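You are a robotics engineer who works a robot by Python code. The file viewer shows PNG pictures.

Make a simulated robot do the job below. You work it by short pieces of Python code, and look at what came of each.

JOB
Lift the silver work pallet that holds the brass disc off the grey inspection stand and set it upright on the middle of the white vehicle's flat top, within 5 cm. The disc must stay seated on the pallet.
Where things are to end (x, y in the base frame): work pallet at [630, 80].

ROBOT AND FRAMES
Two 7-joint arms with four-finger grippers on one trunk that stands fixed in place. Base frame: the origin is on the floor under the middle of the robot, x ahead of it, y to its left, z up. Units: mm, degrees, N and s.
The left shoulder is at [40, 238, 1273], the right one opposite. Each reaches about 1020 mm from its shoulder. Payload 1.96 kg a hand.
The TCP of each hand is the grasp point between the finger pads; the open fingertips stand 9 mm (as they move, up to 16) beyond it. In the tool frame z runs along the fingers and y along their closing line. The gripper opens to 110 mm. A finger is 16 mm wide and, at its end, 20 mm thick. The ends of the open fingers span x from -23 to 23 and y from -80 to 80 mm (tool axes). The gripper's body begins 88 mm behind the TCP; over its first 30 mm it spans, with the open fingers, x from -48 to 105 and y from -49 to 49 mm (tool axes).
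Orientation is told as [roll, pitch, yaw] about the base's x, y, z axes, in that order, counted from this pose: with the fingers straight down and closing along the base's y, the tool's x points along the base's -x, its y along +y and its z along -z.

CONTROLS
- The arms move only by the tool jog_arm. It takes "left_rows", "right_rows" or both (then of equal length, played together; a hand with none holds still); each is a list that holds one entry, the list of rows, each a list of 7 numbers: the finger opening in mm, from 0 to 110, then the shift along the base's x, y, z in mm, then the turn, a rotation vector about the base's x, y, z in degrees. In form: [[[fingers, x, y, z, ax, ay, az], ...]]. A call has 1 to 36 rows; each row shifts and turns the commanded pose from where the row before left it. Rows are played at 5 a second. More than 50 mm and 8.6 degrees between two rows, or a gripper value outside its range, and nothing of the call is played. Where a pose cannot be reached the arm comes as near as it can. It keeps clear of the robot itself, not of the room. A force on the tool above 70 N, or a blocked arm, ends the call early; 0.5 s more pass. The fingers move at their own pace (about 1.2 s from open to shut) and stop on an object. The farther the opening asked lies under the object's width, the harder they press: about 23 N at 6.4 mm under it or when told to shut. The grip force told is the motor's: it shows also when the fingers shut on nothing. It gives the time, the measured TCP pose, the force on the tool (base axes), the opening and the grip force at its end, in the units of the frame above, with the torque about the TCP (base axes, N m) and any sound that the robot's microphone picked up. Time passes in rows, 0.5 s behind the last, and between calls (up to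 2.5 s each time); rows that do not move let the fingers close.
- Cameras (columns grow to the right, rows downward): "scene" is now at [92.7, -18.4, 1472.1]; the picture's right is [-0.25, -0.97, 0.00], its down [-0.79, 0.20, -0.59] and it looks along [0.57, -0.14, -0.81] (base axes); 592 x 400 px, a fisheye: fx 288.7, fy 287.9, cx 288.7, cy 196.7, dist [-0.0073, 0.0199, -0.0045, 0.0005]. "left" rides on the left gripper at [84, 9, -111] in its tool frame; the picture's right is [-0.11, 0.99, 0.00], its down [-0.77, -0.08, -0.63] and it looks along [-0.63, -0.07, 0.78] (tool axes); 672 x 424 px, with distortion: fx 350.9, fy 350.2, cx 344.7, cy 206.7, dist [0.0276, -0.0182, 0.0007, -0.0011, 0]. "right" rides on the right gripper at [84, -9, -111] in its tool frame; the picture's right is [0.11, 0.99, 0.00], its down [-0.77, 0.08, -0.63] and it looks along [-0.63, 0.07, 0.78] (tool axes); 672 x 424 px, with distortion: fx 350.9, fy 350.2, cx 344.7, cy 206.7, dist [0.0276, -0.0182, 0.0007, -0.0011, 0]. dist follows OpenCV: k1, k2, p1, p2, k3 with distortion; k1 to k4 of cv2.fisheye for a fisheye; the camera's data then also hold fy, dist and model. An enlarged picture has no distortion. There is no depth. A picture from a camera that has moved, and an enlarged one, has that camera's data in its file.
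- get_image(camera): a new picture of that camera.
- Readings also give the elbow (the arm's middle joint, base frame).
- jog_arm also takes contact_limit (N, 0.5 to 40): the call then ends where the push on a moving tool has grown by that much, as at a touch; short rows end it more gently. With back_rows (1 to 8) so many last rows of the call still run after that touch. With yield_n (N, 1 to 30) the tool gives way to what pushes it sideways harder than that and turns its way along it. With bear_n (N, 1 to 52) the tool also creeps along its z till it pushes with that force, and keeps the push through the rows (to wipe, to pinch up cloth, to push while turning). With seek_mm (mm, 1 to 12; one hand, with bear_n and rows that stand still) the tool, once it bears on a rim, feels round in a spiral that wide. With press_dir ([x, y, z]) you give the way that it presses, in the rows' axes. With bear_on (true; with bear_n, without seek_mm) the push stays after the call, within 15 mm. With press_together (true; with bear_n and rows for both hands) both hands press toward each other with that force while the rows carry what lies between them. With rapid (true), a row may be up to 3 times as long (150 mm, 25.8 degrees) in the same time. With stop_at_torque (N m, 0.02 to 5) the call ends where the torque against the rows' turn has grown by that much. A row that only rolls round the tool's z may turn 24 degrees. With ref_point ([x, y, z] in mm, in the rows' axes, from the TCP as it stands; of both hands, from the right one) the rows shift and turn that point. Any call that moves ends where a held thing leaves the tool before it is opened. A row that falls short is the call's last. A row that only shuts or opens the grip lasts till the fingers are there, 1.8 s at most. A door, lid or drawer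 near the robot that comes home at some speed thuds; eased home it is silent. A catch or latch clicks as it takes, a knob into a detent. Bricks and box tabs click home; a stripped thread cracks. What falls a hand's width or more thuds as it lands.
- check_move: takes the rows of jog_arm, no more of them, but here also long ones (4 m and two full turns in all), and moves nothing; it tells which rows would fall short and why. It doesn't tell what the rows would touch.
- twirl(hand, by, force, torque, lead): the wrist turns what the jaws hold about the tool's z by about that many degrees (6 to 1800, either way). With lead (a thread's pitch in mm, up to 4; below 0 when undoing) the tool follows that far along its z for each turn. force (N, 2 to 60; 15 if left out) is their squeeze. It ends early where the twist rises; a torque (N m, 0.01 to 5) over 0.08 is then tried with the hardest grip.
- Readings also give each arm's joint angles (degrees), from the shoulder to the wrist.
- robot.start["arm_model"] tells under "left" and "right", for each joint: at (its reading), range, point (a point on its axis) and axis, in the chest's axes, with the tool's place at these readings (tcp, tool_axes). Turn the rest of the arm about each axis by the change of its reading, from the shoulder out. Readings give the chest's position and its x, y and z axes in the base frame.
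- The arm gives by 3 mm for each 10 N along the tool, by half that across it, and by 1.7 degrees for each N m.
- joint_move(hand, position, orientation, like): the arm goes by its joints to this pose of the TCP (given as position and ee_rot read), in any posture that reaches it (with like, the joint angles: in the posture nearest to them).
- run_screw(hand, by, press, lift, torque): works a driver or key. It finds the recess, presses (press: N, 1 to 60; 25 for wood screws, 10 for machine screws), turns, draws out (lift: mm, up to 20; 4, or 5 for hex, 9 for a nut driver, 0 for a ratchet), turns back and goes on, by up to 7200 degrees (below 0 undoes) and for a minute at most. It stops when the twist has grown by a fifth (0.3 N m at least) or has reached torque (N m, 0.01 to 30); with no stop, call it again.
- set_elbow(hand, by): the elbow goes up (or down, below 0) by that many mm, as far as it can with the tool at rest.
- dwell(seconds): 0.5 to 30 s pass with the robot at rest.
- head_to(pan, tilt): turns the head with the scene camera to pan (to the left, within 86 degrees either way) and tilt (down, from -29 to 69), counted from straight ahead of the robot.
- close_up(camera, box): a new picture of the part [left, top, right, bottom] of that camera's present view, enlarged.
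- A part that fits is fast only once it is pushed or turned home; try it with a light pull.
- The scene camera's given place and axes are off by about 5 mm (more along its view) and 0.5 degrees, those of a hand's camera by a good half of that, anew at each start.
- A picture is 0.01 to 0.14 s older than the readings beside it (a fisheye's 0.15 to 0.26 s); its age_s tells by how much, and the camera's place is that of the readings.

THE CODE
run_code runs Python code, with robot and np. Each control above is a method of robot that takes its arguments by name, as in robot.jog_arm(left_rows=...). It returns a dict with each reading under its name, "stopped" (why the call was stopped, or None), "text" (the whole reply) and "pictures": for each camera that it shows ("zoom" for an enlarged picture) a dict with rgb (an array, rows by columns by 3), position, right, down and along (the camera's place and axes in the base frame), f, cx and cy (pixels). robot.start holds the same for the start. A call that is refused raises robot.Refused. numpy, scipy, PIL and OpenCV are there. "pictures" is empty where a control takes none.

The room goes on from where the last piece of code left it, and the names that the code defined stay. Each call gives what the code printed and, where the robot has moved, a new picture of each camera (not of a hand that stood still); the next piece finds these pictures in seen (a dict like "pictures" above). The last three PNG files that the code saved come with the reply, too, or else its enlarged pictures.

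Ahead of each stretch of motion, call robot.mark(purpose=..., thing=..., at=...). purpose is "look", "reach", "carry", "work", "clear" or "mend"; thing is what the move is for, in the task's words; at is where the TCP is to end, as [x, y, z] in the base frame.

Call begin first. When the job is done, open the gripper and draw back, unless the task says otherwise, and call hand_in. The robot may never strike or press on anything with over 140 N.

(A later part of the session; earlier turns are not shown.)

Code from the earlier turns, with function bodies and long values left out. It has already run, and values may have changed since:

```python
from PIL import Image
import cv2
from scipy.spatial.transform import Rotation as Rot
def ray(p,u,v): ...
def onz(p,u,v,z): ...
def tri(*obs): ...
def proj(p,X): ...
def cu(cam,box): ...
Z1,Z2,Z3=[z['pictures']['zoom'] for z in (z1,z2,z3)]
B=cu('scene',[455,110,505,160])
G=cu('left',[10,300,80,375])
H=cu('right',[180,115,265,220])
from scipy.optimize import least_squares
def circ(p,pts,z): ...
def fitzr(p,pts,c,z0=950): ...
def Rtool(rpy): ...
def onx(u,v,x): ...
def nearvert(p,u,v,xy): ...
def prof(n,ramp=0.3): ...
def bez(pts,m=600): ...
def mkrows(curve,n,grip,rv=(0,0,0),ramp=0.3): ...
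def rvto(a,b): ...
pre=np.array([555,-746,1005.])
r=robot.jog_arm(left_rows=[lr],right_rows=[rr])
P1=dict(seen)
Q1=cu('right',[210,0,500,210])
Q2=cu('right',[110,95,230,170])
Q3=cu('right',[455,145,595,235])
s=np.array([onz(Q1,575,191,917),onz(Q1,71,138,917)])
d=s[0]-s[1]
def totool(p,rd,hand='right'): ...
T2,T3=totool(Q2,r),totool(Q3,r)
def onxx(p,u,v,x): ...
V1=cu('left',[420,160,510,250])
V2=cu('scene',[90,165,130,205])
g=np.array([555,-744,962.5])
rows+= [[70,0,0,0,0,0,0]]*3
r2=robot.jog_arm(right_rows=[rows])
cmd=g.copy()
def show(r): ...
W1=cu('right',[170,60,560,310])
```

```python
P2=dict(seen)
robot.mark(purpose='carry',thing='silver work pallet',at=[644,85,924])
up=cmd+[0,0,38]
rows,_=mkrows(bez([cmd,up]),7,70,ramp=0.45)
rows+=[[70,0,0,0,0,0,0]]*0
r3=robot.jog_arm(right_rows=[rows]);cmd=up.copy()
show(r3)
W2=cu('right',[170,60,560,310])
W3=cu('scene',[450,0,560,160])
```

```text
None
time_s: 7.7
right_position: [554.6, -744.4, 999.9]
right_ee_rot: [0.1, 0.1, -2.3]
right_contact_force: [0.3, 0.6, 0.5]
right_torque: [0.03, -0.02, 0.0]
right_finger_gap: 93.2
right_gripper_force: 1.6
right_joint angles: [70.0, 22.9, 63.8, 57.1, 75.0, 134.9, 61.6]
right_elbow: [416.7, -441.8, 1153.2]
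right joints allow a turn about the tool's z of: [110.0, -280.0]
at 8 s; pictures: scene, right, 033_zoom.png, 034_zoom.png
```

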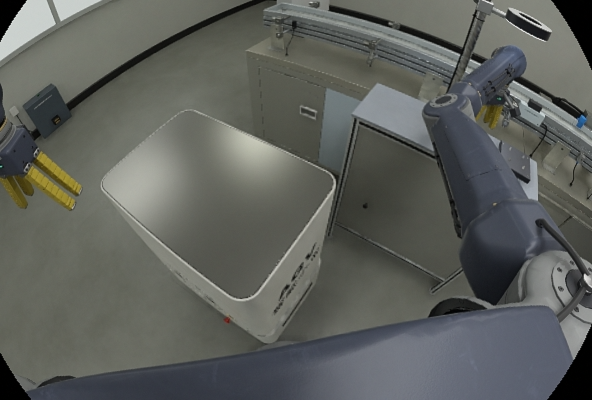

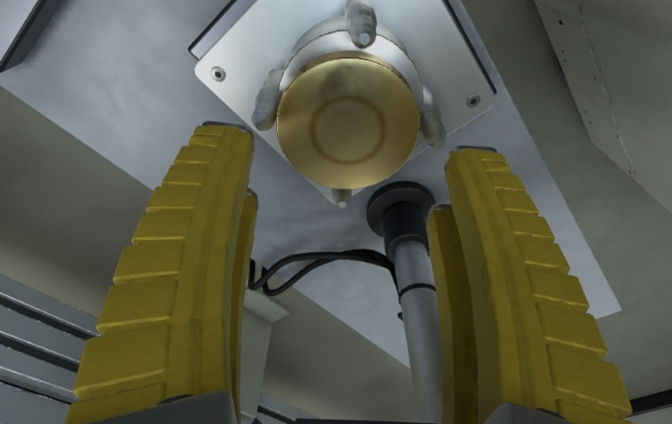

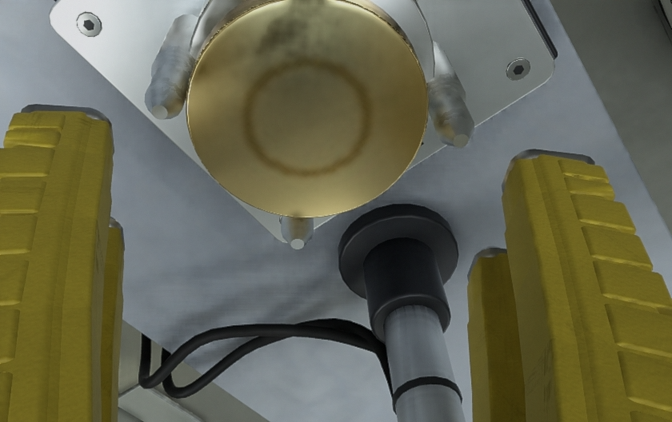

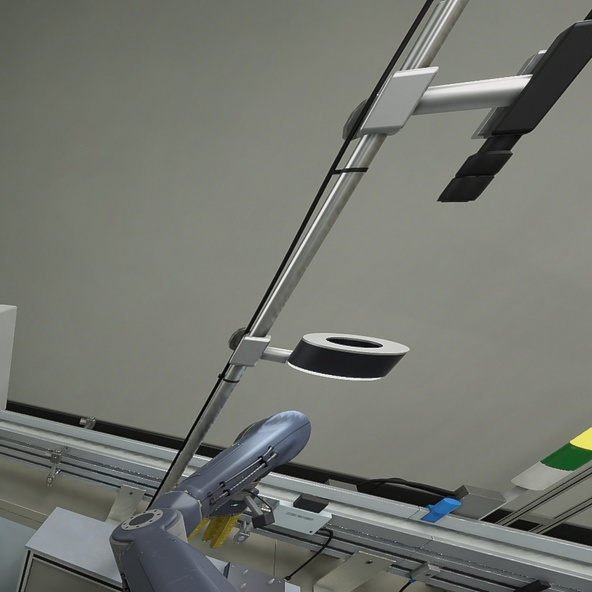

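```python
print(r3['text'])
g1=robot.get_image(camera='right');print(g1['text'])
P3=dict(seen)
im=np.vstack([P1['right']['rgb'],P2['right']['rgb'],g1['pictures']['right']['rgb']])
Image.fromarray(im).resize((1008,1908),Image.LANCZOS).save('cmp.png')
print('screws now',onz(W2,89,24,917),onz(W2,517,69,917))
print('screws gripped',onz(W1,48,72,917),onz(W1,557,123,917))
S1=cu('scene',[470,85,530,145]);Image.fromarray(S1['rgb']).save('s1.png')
```

```text
time_s: 7.7
left_position: [421.0, 339.8, 1153.9]
left_ee_rot: [0.1, 0.1, -14.3]
left_contact_force: [0.4, -0.3, 0.4]
left_torque: [-0.01, 0.0, 0.01]
left_finger_gap: 109.8
left_gripper_force: 0.1
left_joint angles: [120.4, 65.3, -107.9, 129.1, -109.5, 109.7, -167.9]
left_elbow: [228.3, 624.6, 1373.4]
right_position: [554.6, -744.4, 999.9]
right_ee_rot: [0.1, 0.1, -2.3]
right_contact_force: [0.3, 0.6, 0.5]
right_torque: [0.03, -0.02, 0.0]
right_finger_gap: 93.2
right_gripper_force: 1.6
right_joint angles: [70.0, 22.9, 63.8, 57.1, 75.0, 134.9, 61.6]
right_elbow: [416.7, -441.8, 1153.2]
right joints allow a turn about the tool's z of: [110.0, -280.0]
chest position: [0.8, -0.4, 1272.2]
chest axes: [[1.0, 0.0, 0.0], [0.0, 1.0, 0.0], [0.0, 0.0, 1.0]]
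head pan, tilt: [-14.3, 54.2]
taken
screws now [ 540.50219311 -813.67217922  917.        ] [ 546.35581907 -670.60046996  917.        ]
screws gripped [ 538.39466862 -814.23730103  917.        ] [ 544.09914433 -672.66154497  917.        ]
at 8 s; pictures: cmp.png, s1.png
```

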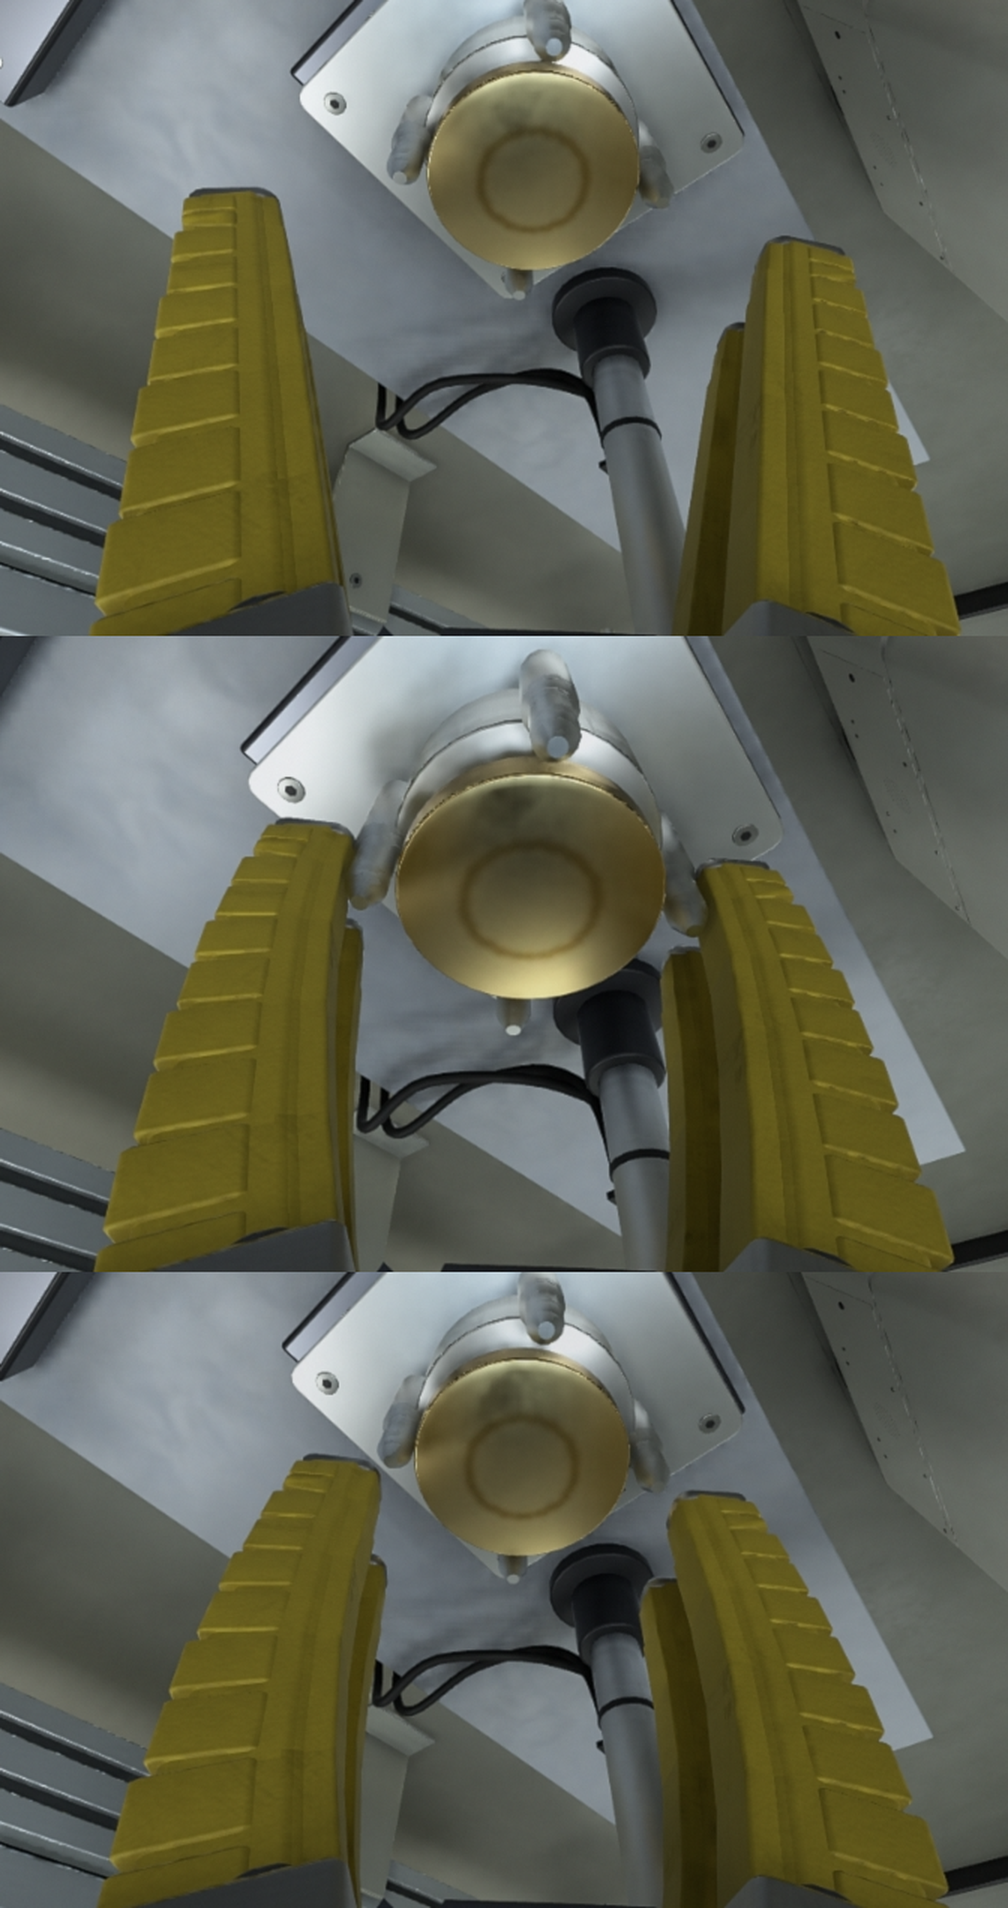

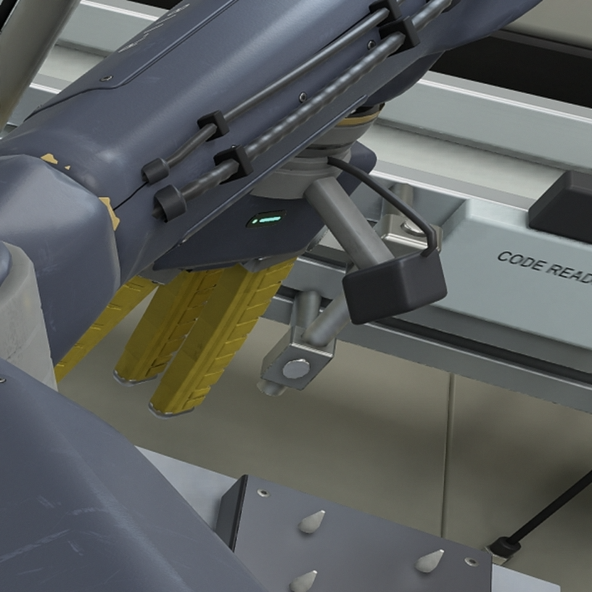

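```python
r4=robot.dwell(seconds=0.5);show(r4)
g2=robot.get_image(camera='right')['pictures']['right']
Image.fromarray(g2['rgb']).resize((1344,848),Image.LANCZOS).save('now.png')
Image.fromarray(P2['right']['rgb']).resize((1344,848),Image.LANCZOS).save('grip.png')
Image.fromarray(P1['right']['rgb']).resize((1344,848),Image.LANCZOS).save('open.png')
```

```text
None
time_s: 8.3
right_position: [554.6, -744.3, 999.8]
right_ee_rot: [0.1, 0.1, -2.3]
right_contact_force: [0.1, 0.0, -0.8]
right_mean force: [-0.2, 0.14, -0.1]
right_torque: [0.02, -0.03, 0.01]
right_finger_gap: 71.1
right_gripper_force: 2.5
right_joint angles: [70.0, 22.9, 63.8, 57.1, 75.0, 134.9, 61.6]
right_elbow: [416.7, -441.8, 1153.2]
at 8 s; pictures: scene, now.png, grip.png, open.png
```

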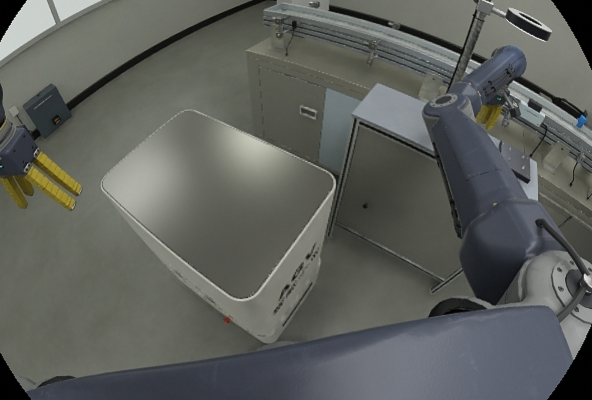

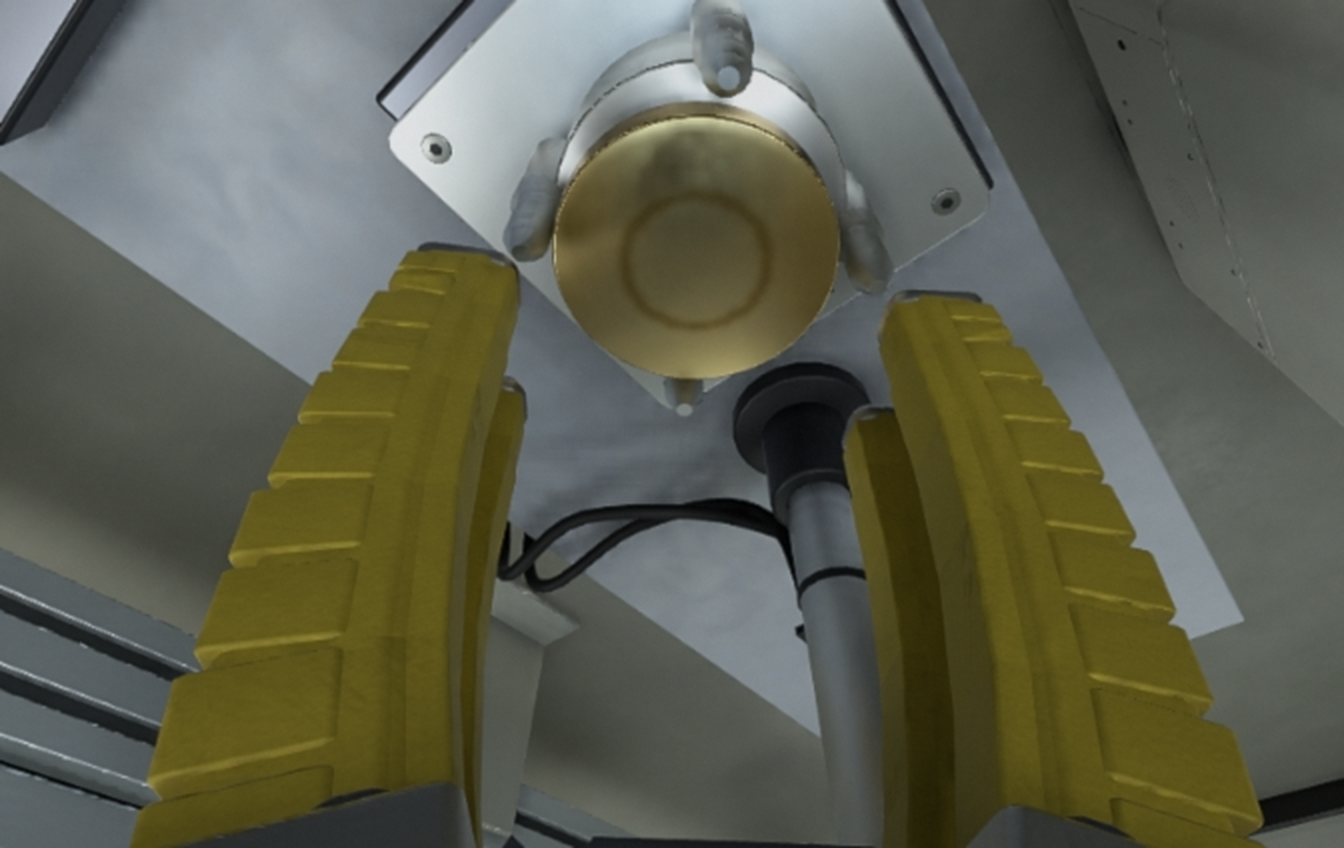

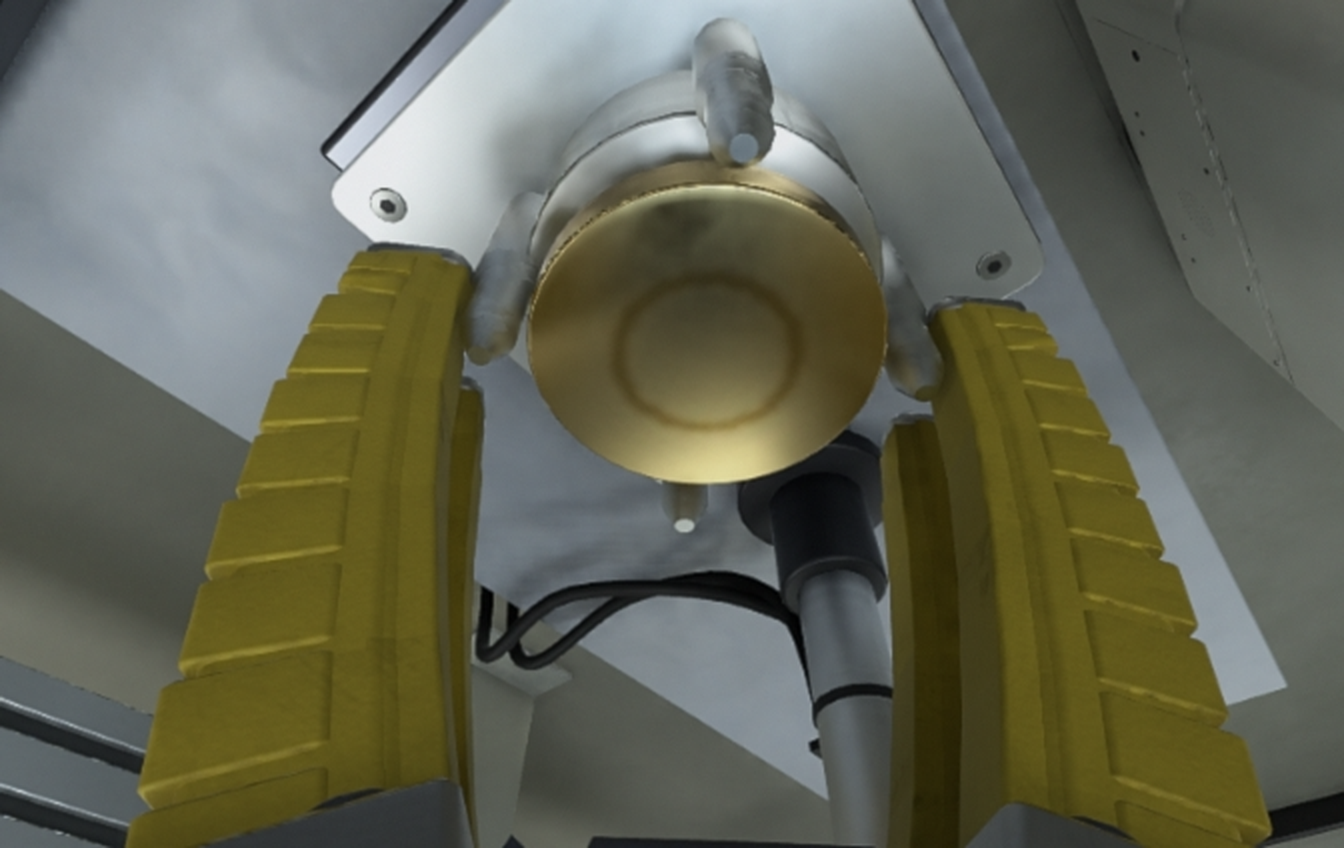

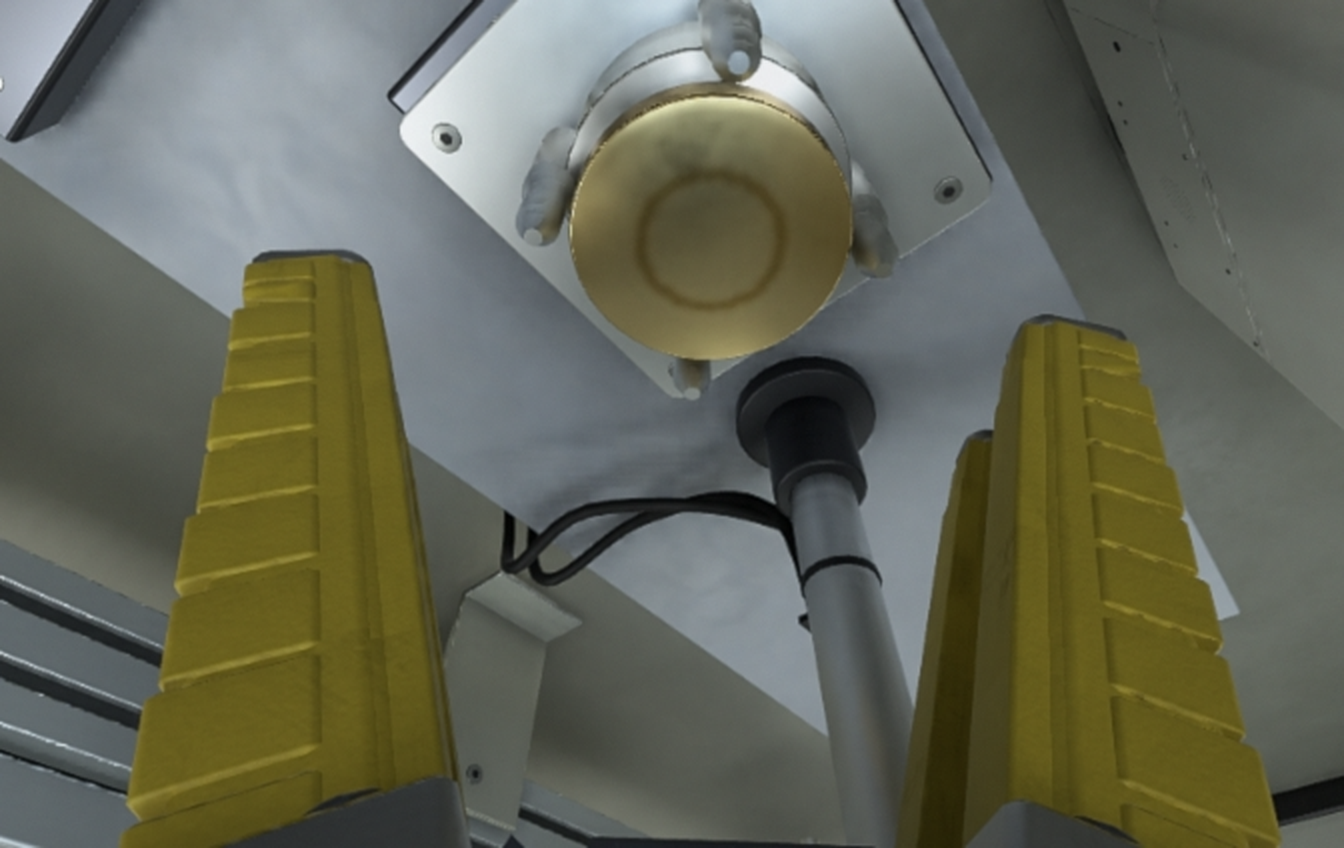

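```python
TT=totool(g2,r4)
print('now')
for uv in [(497,262),(487,330),(465,430),(452,520),(448,600),(448,700),(452,785),(905,305),(912,350),(935,440),(960,530),(975,600),(990,700),(1005,800)]:
    print(uv,onxx(TT,uv[0]/2-.25,uv[1]/2-.25,22))
X1=cu('right',[130,110,370,260]);X2=cu('right',[360,135,600,285])
X3=cu('right',[185,0,515,215])
```

```text
now
(497, 262) [ 22.  -36.3   2. ]
(487, 330) [ 22.  -33.3 -20. ]
(465, 430) [ 22.  -30.9 -43.5]
(452, 520) [ 22.  -28.6 -58.7]
(448, 600) [ 22.  -26.3 -69.2]
(448, 700) [ 22.  -23.5 -79.6]
(452, 785) [ 22.  -21.3 -86.7]
(905, 305) [22.  37.9  0.4]
(912, 350) [ 22.   35.4 -14.7]
(935, 440) [ 22.   32.9 -37.8]
(960, 530) [ 22.   31.3 -54.6]
(975, 600) [ 22.   29.8 -64.9]
(990, 700) [ 22.   27.4 -76.7]
(1005, 800) [ 22.   25.6 -85.9]
at 8 s; pictures: 041_zoom.png, 042_zoom.png, 043_zoom.png
```

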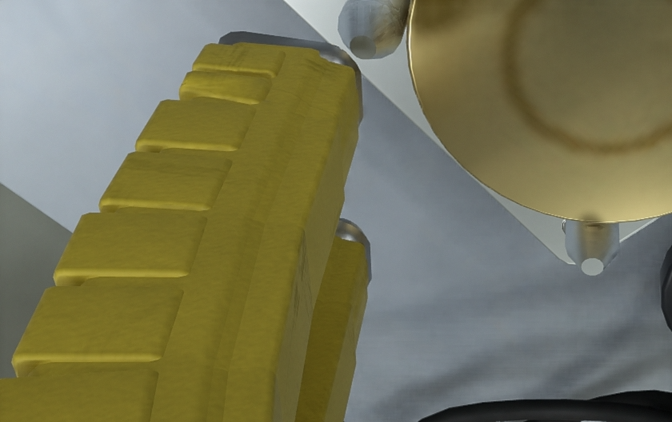

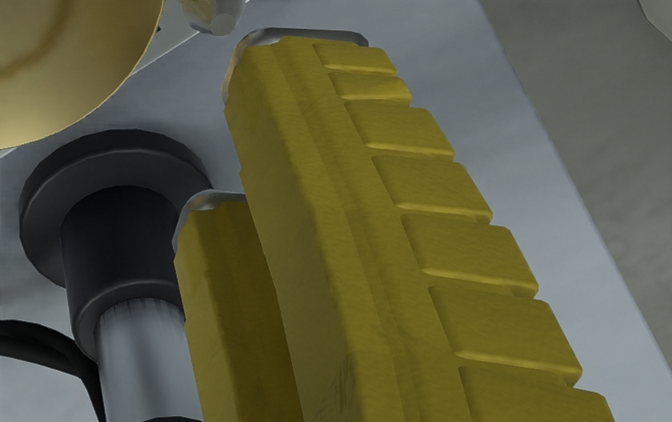

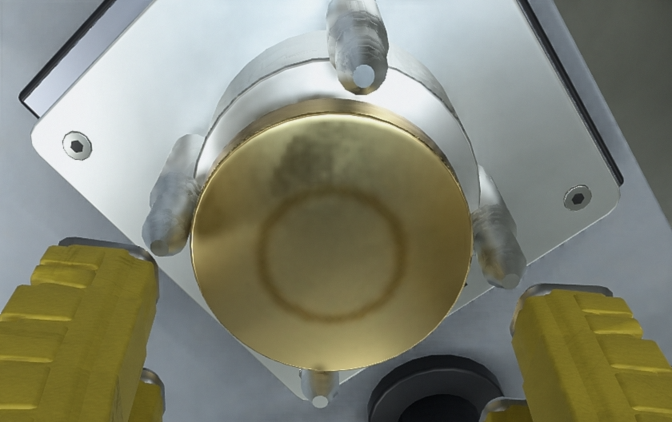

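```python
X=np.array([onz(X3,u,v,973) for u,v in [(511,281),(158,247),(320,402),(364,76)]]);d=X[0]-X[1];e=X[2]-X[3]
print(X.mean(0).round(1),np.linalg.norm(d),np.linalg.norm(e),np.degrees(np.arctan2(-d[0],d[1])),np.degrees(np.arctan2(e[1],e[0])))
print('disc',circ(X3,[(191,250),(215,175),(270,127),(340,113),(410,135),(457,188),(472,250),(445,318),(390,359),(325,371),(255,352),(208,305)],967))
print('reader bracket',tri((Z3,111,383),(S1,297,368)))
c=X.mean(0)[:2]+[-0.8,-0.9]
g=np.array([c[0],c[1],939.5])
turn=np.array([3,7,8.3,8.3,8.3,7,3.1,0,0,0,0]);dz=np.array([0,0,0,0,2,5,9,14,15,11,4.5]);dz=dz/dz.sum()*(g[2]-cmd[2])
rows=[[98,*((g-cmd)[:2]*t/45).tolist(),float(z),0,0,float(t)] for t,z in zip(turn,dz)]
print(g,np.round(rows,1))
print(robot.check_move(right_rows=[rows+[[0,0,0,45,0,0,0],[0,-50,120,0,0,0,0],[0,60,400,0,0,0,0],[0,78,303,-20,0,0,0],[0,0,0,-70,0,0,0],[0,0,0,150,0,0,0]]])['text'])
```

```text
[ 543.4 -741.6  973. ] 78.98344388649194 78.57813489798437 -2.367109350974971 -2.5001014759284845
disc (array([ 545.1, -742.9,   32.1]), np.float64(0.4))
reader bracket (array([  615.7, -1034.5,   918.1]), [0.8, 0.8])
[ 542.55398023 -742.50048908  939.5       ] [[ 98.   -0.8   0.1  -0.    0.    0.    3. ]
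 [ 98.   -1.9   0.2  -0.    0.    0.    7. ]
 [ 98.   -2.3   0.3  -0.    0.    0.    8.3]
 [ 98.   -2.3   0.3  -0.    0.    0.    8.3]
 [ 98.   -2.3   0.3  -2.    0.    0.    8.3]
 [ 98.   -1.9   0.2  -5.    0.    0.    7. ]
 [ 98.   -0.9   0.1  -9.1   0.    0.    3.1]
 [ 98.   -0.    0.  -14.1   0.    0.    0. ]
 [ 98.   -0.    0.  -15.1   0.    0.    0. ]
 [ 98.   -0.    0.  -11.1   0.    0.    0. ]
 [ 98.   -0.    0.   -4.5   0.    0.    0. ]]
right hand would fall short: row 14, 15, 16, 17 (row 14: the arm would meet the robot's body; short by 79.0 mm and 0.0 degrees; another posture of the arm reaches the last pose)
at 8 s; pictures: scene
```

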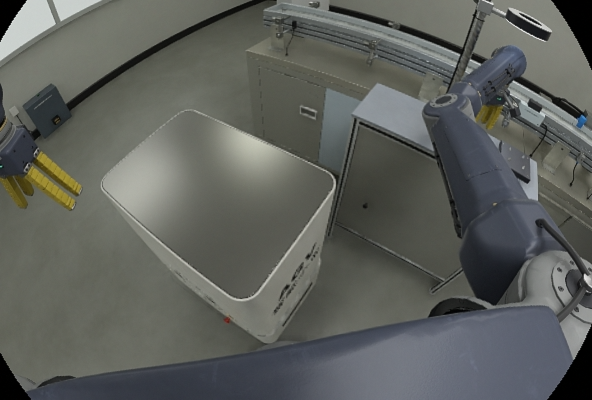

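```python
def chk(turn0,wps):
    rows=[[98,*(g-cmd).tolist(),0,0,turn0]];p=g.copy()
    for w in wps:
        rows.append([0,*(np.array(w[:3])-p).tolist(),0,0,w[3]]);p=np.array(w[:3],float)
    return robot.check_move(right_rows=[rows])['text']
for t0 in (45,-45):
  for name,mid in dict(near=[(540,-400),(600,-150)],far=[(620,-430),(690,-170)]).items():
    for tot in (-40,0,25,60,90):
        w=[(g[0],g[1],985,0),(510,-630,990,0),(*mid[0],990,tot/3),(*mid[1],985,tot/3),(630,80,950,tot/3),(630,80,898,0),(630,80,1050,0)]
        print(t0,name,tot,chk(t0,w))
```

```text
45 near -40 right hand would fall short: row 5, 6, 7, 8 (row 5: the arm would meet the robot's body; short by 147.0 mm and 8.0 degrees; another posture of the arm reaches the last pose)
45 near 0 right hand would fall short: row 5, 6, 7, 8 (row 5: the arm would meet the robot's body; short by 150.0 mm and 0.0 degrees; another posture of the arm reaches the last pose)
45 near 25 right hand would fall short: row 5, 6, 7, 8 (row 5: the arm would meet the robot's body; short by 147.0 mm and 5.0 degrees; another posture of the arm reaches the last pose)
45 near 60 right hand would fall short: row 5, 6, 7, 8 (row 5: the arm would meet the robot's body; short by 149.0 mm and 12.0 degrees; another posture of the arm reaches the last pose)
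45 near 90 right hand would fall short: row 5, 6, 7, 8 (row 5: the arm would meet the robot's body; short by 150.0 mm and 18.0 degrees; another posture of the arm reaches the last pose)
45 far -40 every row is in reach
45 far 0 every row is in reach
45 far 25 every row is in reach
45 far 60 every row is in reach
45 far 90 every row is in reach
-45 near -40 right hand would fall short: row 5, 6, 7, 8 (row 5: the arm would meet the robot's body; short by 148.0 mm and 8.0 degrees; another posture of the arm reaches the last pose)
-45 near 0 right hand would fall short: row 5, 6, 7, 8 (row 5: the arm would meet the robot's body; short by 150.0 mm and 0.0 degrees; another posture of the arm reaches the last pose)
-45 near 25 right hand would fall short: row 5, 6, 7, 8 (row 5: the arm would meet the robot's body; short by 150.0 mm and 5.0 degrees; another posture of the arm reaches the last pose)
-45 near 60 right hand would fall short: row 5, 6, 7, 8 (row 5: the arm would meet the robot's body; short by 149.0 mm and 12.0 degrees; another posture of the arm reaches the last pose)
-45 near 90 right hand would fall short: row 5, 6, 7, 8 (row 5: the arm would meet the robot's body; short by 150.0 mm and 18.0 degrees; another posture of the arm reaches the last pose)
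-45 far -40 right hand would fall short: row 5, 6, 7, 8 (row 5: the arm would meet the robot's body; short by 154.0 mm and 8.0 degrees; another posture of the arm reaches the last pose)
-45 far 0 right hand would fall short: row 5, 6, 7, 8 (row 5: the arm would meet the robot's body; short by 77.0 mm and 0.0 degrees; another posture of the arm reaches the last pose)
-45 far 25 right hand would fall short: row 5, 6, 7, 8 (row 5: the arm would meet the robot's body; short by 67.0 mm and 2.0 degrees; another posture of the arm reaches the last pose)
-45 far 60 every row is in reach
-45 far 90 every row is in reach
at 8 s; pictures: scene
```

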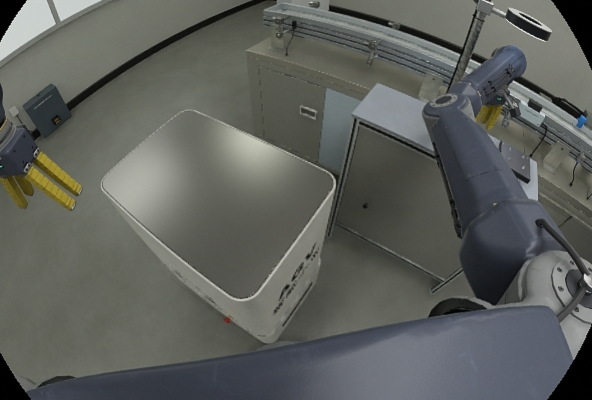

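```python
robot.mark(purpose='mend',thing='silver work pallet',at=g.round(1).tolist())
r5=robot.jog_arm(right_rows=[rows+[[0,0,0,0,0,0,0]]*2]);cmd=g.copy()
show(r5)
Y1=cu('right',[150,60,570,400])
Y2=cu('right',[205,170,315,280])
Y3=cu('right',[390,185,500,295])
```

```text
None
time_s: 12.2
right_position: [541.5, -741.6, 941.0]
right_ee_rot: [0.1, -0.1, 42.8]
right_contact_force: [1.0, 0.4, -1.3]
right_mean force: [0.34, -0.01, 0.26]
right_torque: [-0.01, -0.02, 0.01]
right_finger_gap: 66.6
right_gripper_force: 22.6
right_joint angles: [67.1, 20.6, 71.4, 59.0, 78.9, 124.8, 20.5]
right_elbow: [415.8, -424.2, 1124.9]
right joints allow a turn about the tool's z of: [150.0, -200.0]
at 12 s; pictures: scene, right, 068_zoom.png, 069_zoom.png, 070_zoom.png
```

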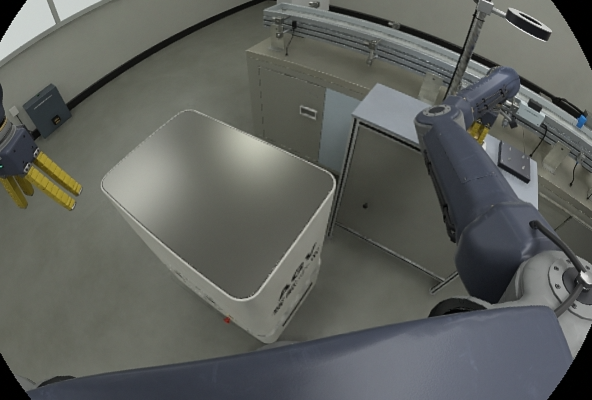

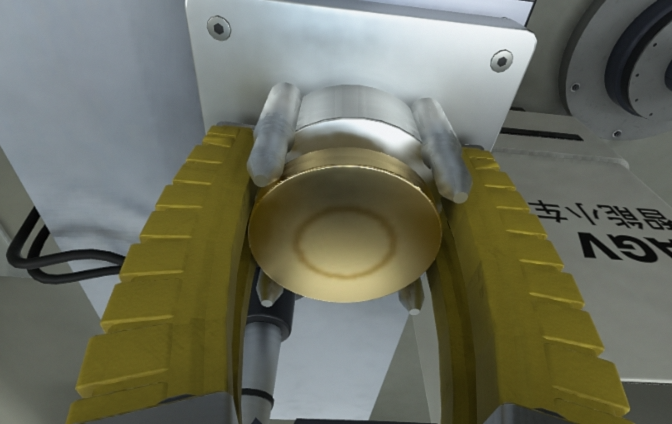

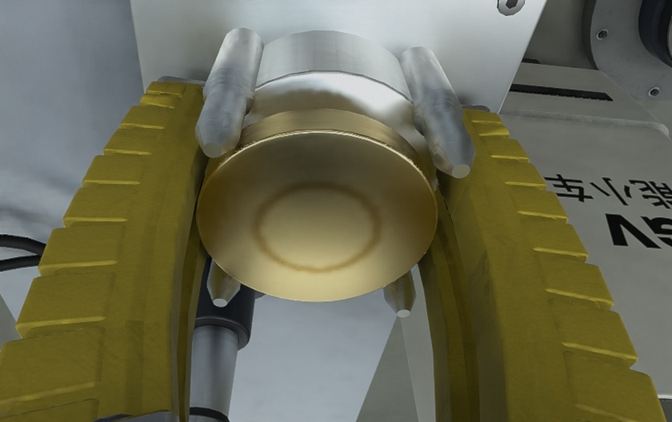

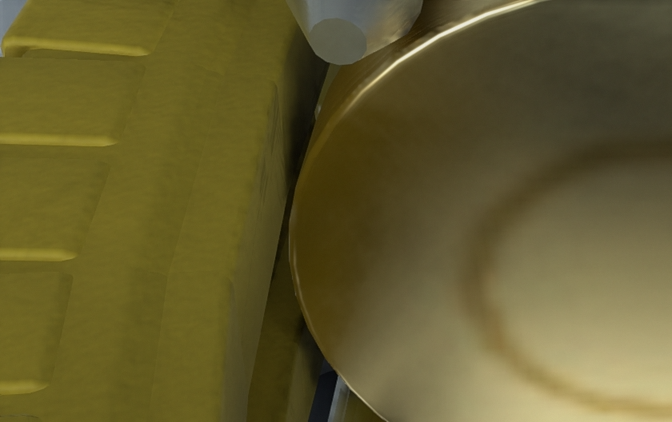

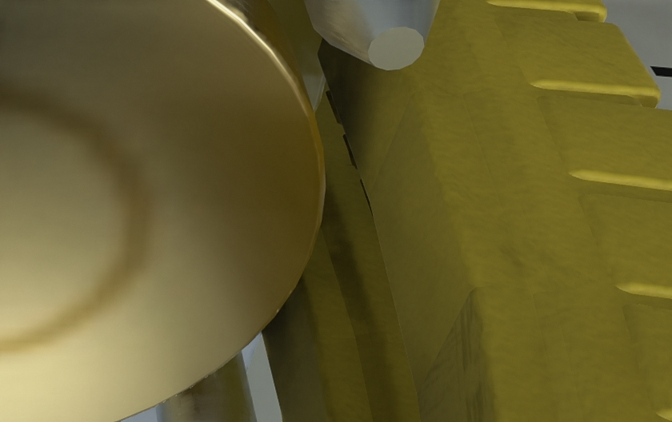

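```python
P5=dict(seen)
robot.mark(purpose='carry',thing='silver work pallet',at=[630,80,902])
up=cmd+[0,0,45]
rows,_=mkrows(bez([cmd,up]),7,0,ramp=0.45)
r6=robot.jog_arm(right_rows=[rows]);cmd=up.copy()
show(r6)
Y4=cu('right',[150,60,570,400])
Y5=cu('scene',[450,85,530,165])
```

```text
None
time_s: 14.1
right_position: [542.1, -741.8, 983.9]
right_ee_rot: [0.2, -0.1, 42.8]
right_contact_force: [0.1, 0.1, -12.6]
right_torque: [0.01, 0.01, 0.02]
right_finger_gap: 64.4
right_gripper_force: 22.0
right_joint angles: [71.4, 20.5, 70.9, 60.7, 72.2, 128.8, 16.0]
right_elbow: [428.5, -421.9, 1154.3]
right joints allow a turn about the tool's z of: [160.0, -230.0]
at 14 s; pictures: scene, right, 073_zoom.png, 074_zoom.png
```

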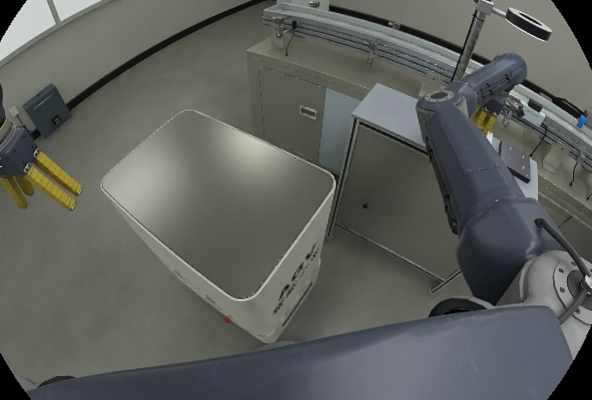

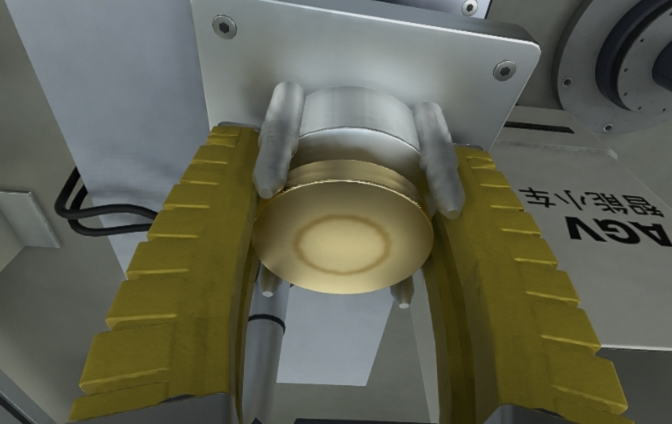

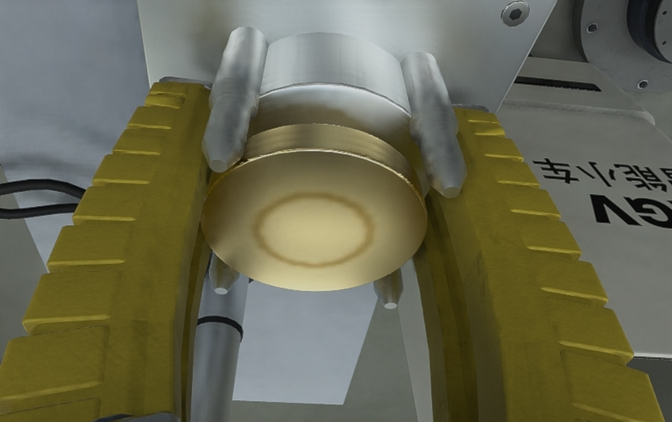

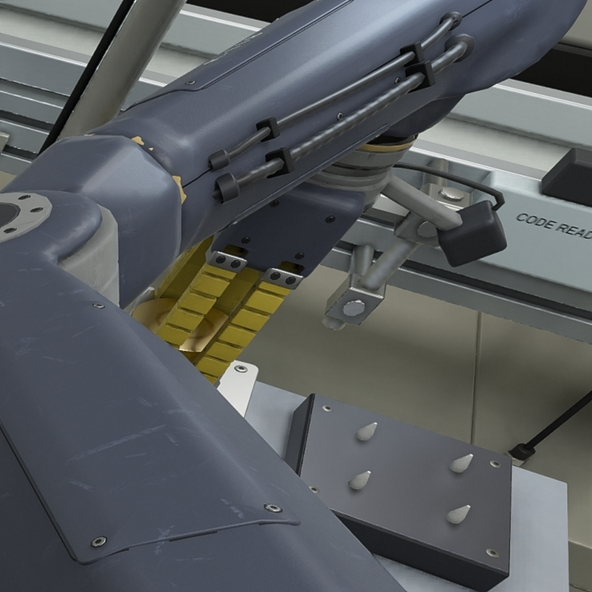

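```python
P6=dict(seen)
# pallet frame: x toward the camera (tool +x), y tool +y, z DOWN (tool +z); origin on the plate's top
MP=dict(sl=(50.5,-50.5,0),sr=(50.5,50.5,0),nl=(27.8,-27.8,-55.5),nr=(27.8,27.8,-55.5),fl=(-27.8,-27.8,-55.5),fr=(-27.8,27.8,-55.5))
def pnp(obs,rd):
    rays=[(ray(totool(p,rd),u,v),np.array(MP[k],float)) for k,p,u,v in obs]
    def f(q):
        R=Rot.from_rotvec(q[3:],degrees=True).as_matrix()
        return np.concatenate([np.cross(R@m+q[:3]-o,d) for (o,d),m in rays])
    s=least_squares(f,[0,0,22,0,0,0]);return s.x,np.abs(s.fun).max()
def discpose(p,rd,pts,q):
    t=totool(p,rd);R=Rot.from_rotvec(q[3:],degrees=True).as_matrix();t=dict(t)
    t.update(position=R.T@(t['position']-q[:3]),**{k:R.T@t[k] for k in('right','down','along')})
    def f(w):
        X=np.array([onz(t,u,v,w[2])[:2] for u,v in pts]);return np.linalg.norm(X-w[:2],axis=1)-32
    s=least_squares(f,[0,0,-49]);return s.x.round(1),np.abs(s.fun).max().round(2)
qa,e=pnp([('sl',P5['right'],218,27),('sr',P5['right'],501,61),('nl',Y1,212,149),('nr',Y1,461,171),('fl',Y1,220,302),('fr',Y1,403,313)],r5);print(qa.round(1),e)
qb,e=pnp([('sl',P6['right'],224,26),('sr',P6['right'],504,70),('nl',Y4,217,165),('nr',Y4,452,191),('fl',Y4,221,291),('fr',Y4,390,306)],r6);print(qb.round(1),e)
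print(discpose(Y1,r5,[(197,212),(222,163),(270,137),(325,131),(385,146),(425,180),(437,220),(415,268),(370,294),(320,301),(260,290),(215,260)],qa))
print(discpose(Y4,r6,[(202,218),(222,178),(265,154),(320,149),(375,162),(412,188),(427,228),(408,263),(365,286),(320,291),(262,282),(220,258)],qb))
Y6=cu('right',[205,170,315,280]);Y7=cu('right',[380,185,490,295]);Y8=cu('right',[230,70,480,230])
```

```text
[-0.4  0.9 24.1  0.6  0.5  0.4] 0.19871268819946408
[-0.   1.8 27.7  0.1  6.4  2.3] 0.17406998204528001
(array([ -0.1,  -1.5, -50.3]), np.float64(0.65))
(array([ -0.3,  -1.5, -50.2]), np.float64(0.67))
at 14 s; pictures: 076_zoom.png, 077_zoom.png, 078_zoom.png
```

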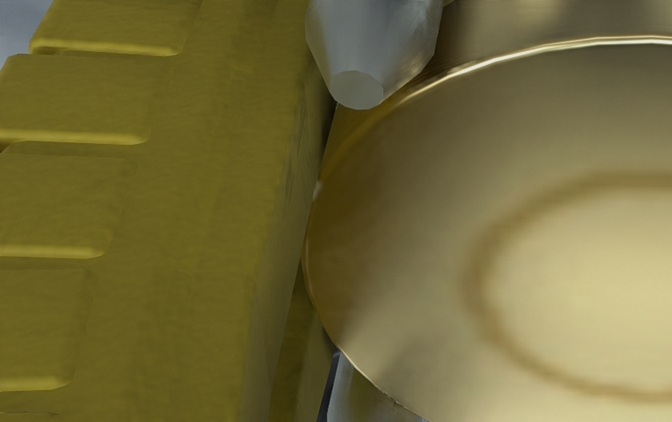

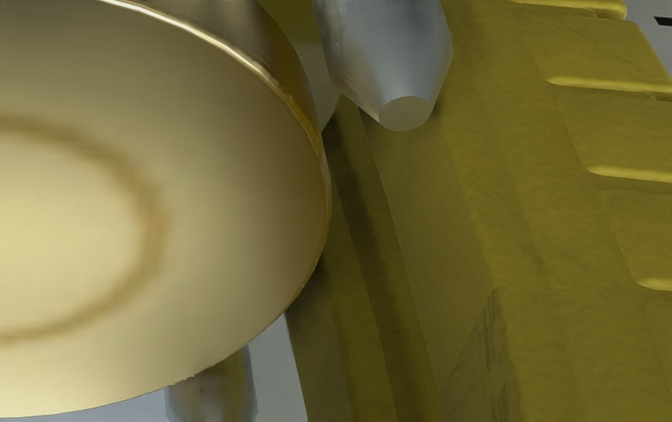

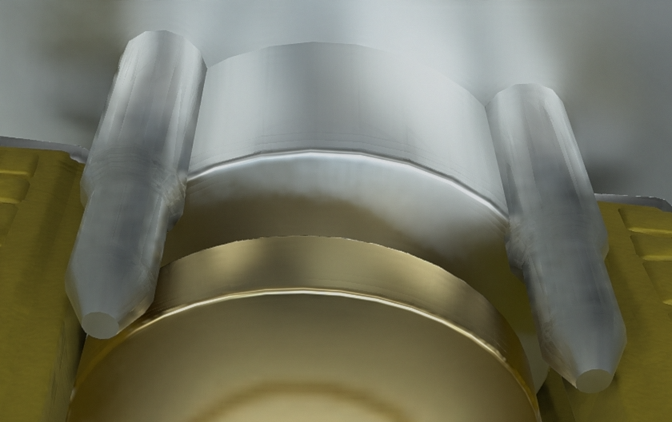

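```python
def track(a,b,pts,w=14,s=25):
    out=[]
    ga,gb=[cv2.cvtColor(x['rgb'],cv2.COLOR_RGB2GRAY).astype(np.float32) for x in (a,b)]
    ga,gb=[cv2.copyMakeBorder(x,60,60,60,60,cv2.BORDER_REPLICATE) for x in (ga,gb)]
    for u,v in pts:
        u=int(round(u))+60;v=int(round(v))+60
        m=cv2.matchTemplate(gb[v-w-s:v+w+s+1,u-w-s:u+w+s+1],ga[v-w:v+w+1,u-w:u+w+1],cv2.TM_CCOEFF_NORMED)
        j,i=np.unravel_index(m.argmax(),m.shape)
        sub=lambda l,c,r:0.5*(l-r)/(l-2*c+r)
        di=sub(*m[j,i-1:i+2]) if 0<i<2*s else 0;dj=sub(*m[j-1:j+2,i]) if 0<j<2*s else 0
        out.append((u-60+i-s+di,v-60+j-s+dj,m.max()))
    return np.array(out)
ref=[(217,165),(452,191),(221,291),(390,306)];refs=[(224,26),(504,70)]
def grippose(rd):
    f=robot.get_image(camera='right')['pictures']['right'];y=cu('right',[150,60,570,400])
    a=track(P6['right'],f,refs);b=track(Y4,y,ref,w=11)
    q,e=pnp([(k,f,*p[:2]) for k,p in zip(('sl','sr'),a)]+[(k,y,*p[:2]) for k,p in zip(('nl','nr','fl','fr'),b)],rd)
    print(np.r_[a,b].round(2).tolist());print(q.round(2),round(e,2));return q,y
grippose(r6)
r7=robot.dwell(seconds=0.8);show(r7)
qc,_=grippose(r7)
```

```text
[[223.99, 26.0, 1.0], [504.0, 69.99, 1.0], [217.03, 165.01, 1.0], [452.02, 190.98, 1.0], [220.99, 291.0, 1.0], [390.0, 305.97, 1.0]]
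[-1.000e-02  1.790e+00  2.773e+01  1.000e-01  6.410e+00  2.320e+00] 0.17
None
time_s: 14.9
right_position: [542.1, -741.7, 983.8]
right_ee_rot: [0.2, -0.1, 42.8]
right_contact_force: [-0.3, -0.2, -12.4]
right_mean force: [-0.06, -0.2, -12.35]
right_torque: [0.01, 0.0, -0.01]
right_finger_gap: 64.4
right_gripper_force: 22.5
right_joint angles: [71.4, 20.6, 70.9, 60.6, 72.3, 128.8, 16.0]
right_elbow: [425.8, -421.5, 1157.6]
[[224.0, 25.99, 1.0], [503.98, 70.0, 1.0], [217.05, 164.96, 1.0], [451.96, 190.98, 0.99], [221.0, 290.99, 1.0], [390.0, 305.98, 1.0]]
[-0.05  1.77 27.73  0.11  6.39  2.33] 0.17
at 15 s; pictures: scene, 080_zoom.png, 083_zoom.png
```

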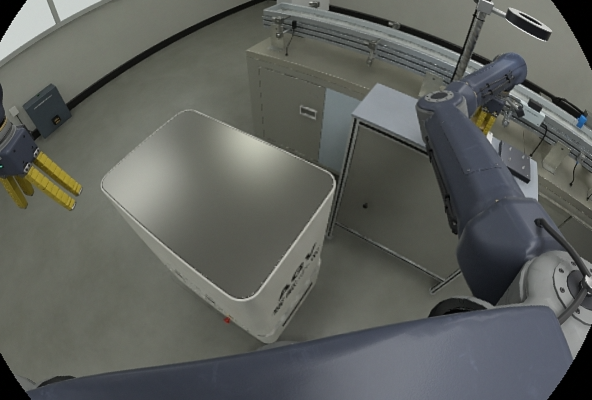

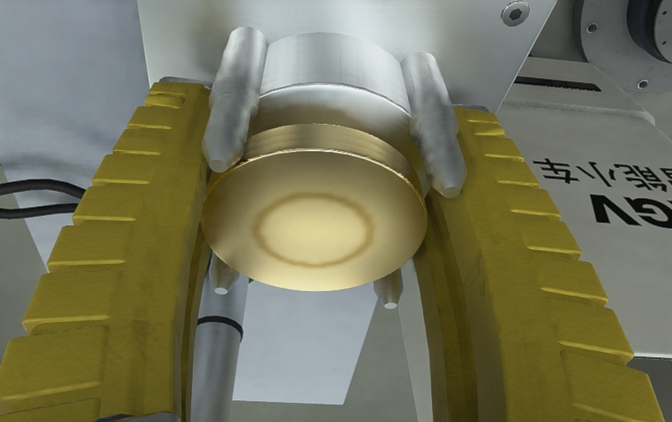

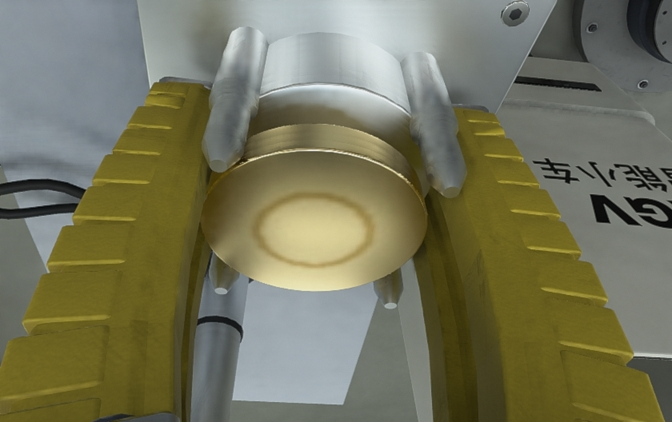

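```python
def level_rv(q,rd):
    R=Rtool(rd['right_ee_rot'])@Rot.from_rotvec(q[3:],degrees=True).as_matrix()
    z=R[:,2];ax=np.cross(z,[0,0,-1]);return ax/np.linalg.norm(ax)*np.degrees(np.arcsin(np.linalg.norm(ax)))
rv=level_rv(qc,r7);print(rv)
end=np.array([629,77,930.])
cands={}
for name,(xa,xb) in dict(a=(640,720),b=(680,760),c=(720,790),d=(760,830)).items():
    cv=bez([cmd,[480,-640,990],[xa-100,-520,990],[xa+60,-330,985],[xb,-90,965],end])
    for yaw in (0,20):
        rows,P=mkrows(cv,32,0,rv+[0,0,yaw])
        cands[name,yaw]=(rows,P)
        print(name,yaw,P[:,0].max().round(),np.linalg.norm(np.diff(P,axis=0),axis=1).max().round(),robot.check_move(right_rows=[rows+[[0,0,0,-32,0,0,0],[100,-10,-10,130,0,0,0]]])['text'])
print(cands['b',0][1].round(0))
```

```text
[ 4.111687   -4.76844395  0.        ]
a 0 675.0 38.0 right hand would fall short: row 19, 20, 21, 22, 23, 24, 25, 26, 27, 28, 29, 30, 31, 32, 33, 34 (row 19: the arm would meet the robot's body; short by 9.0 mm and 0.0 degrees; another posture of the arm reaches the last pose)
a 20 675.0 38.0 right hand would fall short: row 19, 20, 21, 22, 23, 24, 25, 26, 27, 28, 29, 30, 31, 32, 33, 34 (row 19: the arm would meet the robot's body; short by 6.0 mm and 0.0 degrees; another posture of the arm reaches the last pose)
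b 0 704.0 39.0 right hand would fall short: row 20, 21, 22, 23, 24, 25, 26, 27, 28, 29, 30, 31, 32, 33, 34 (row 20: the arm would meet the robot's body; short by 20.0 mm and 0.0 degrees; another posture of the arm reaches the last pose)
b 20 704.0 39.0 right hand would fall short: row 20, 21, 22, 23, 24, 25, 26, 27, 28, 29, 30, 31, 32, 33, 34 (row 20: the arm would meet the robot's body; short by 19.0 mm and 0.0 degrees; another posture of the arm reaches the last pose)
c 0 730.0 40.0 every row is in reach
c 20 730.0 40.0 every row is in reach
d 0 760.0 41.0 every row is in reach
d 20 760.0 41.0 every row is in reach
[[ 543. -743.  984.]
 [ 542. -742.  985.]
 [ 541. -740.  985.]
 [ 538. -735.  985.]
 [ 533. -724.  985.]
 [ 529. -707.  986.]
 [ 526. -683.  987.]
 [ 530. -654.  987.]
 [ 539. -621.  988.]
 [ 553. -585.  988.]
 [ 570. -550.  987.]
 [ 587. -515.  987.]
 [ 605. -480.  986.]
 [ 622. -445.  984.]
 [ 639. -410.  983.]
 [ 654. -374.  981.]
 [ 668. -337.  979.]
 [ 680. -300.  977.]
 [ 690. -262.  974.]
 [ 697. -224.  971.]
 [ 702. -186.  967.]
 [ 704. -147.  963.]
 [ 702. -108.  959.]
 [ 696.  -70.  954.]
 [ 687.  -33.  949.]
 [ 675.   -1.  944.]
 [ 662.   26.  940.]
 [ 651.   46.  936.]
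 [ 641.   61.  933.]
 [ 634.   70.  931.]
 [ 631.   75.  930.]
 [ 629.   77.  930.]
 [ 629.   77.  930.]]
at 15 s; pictures: scene
```

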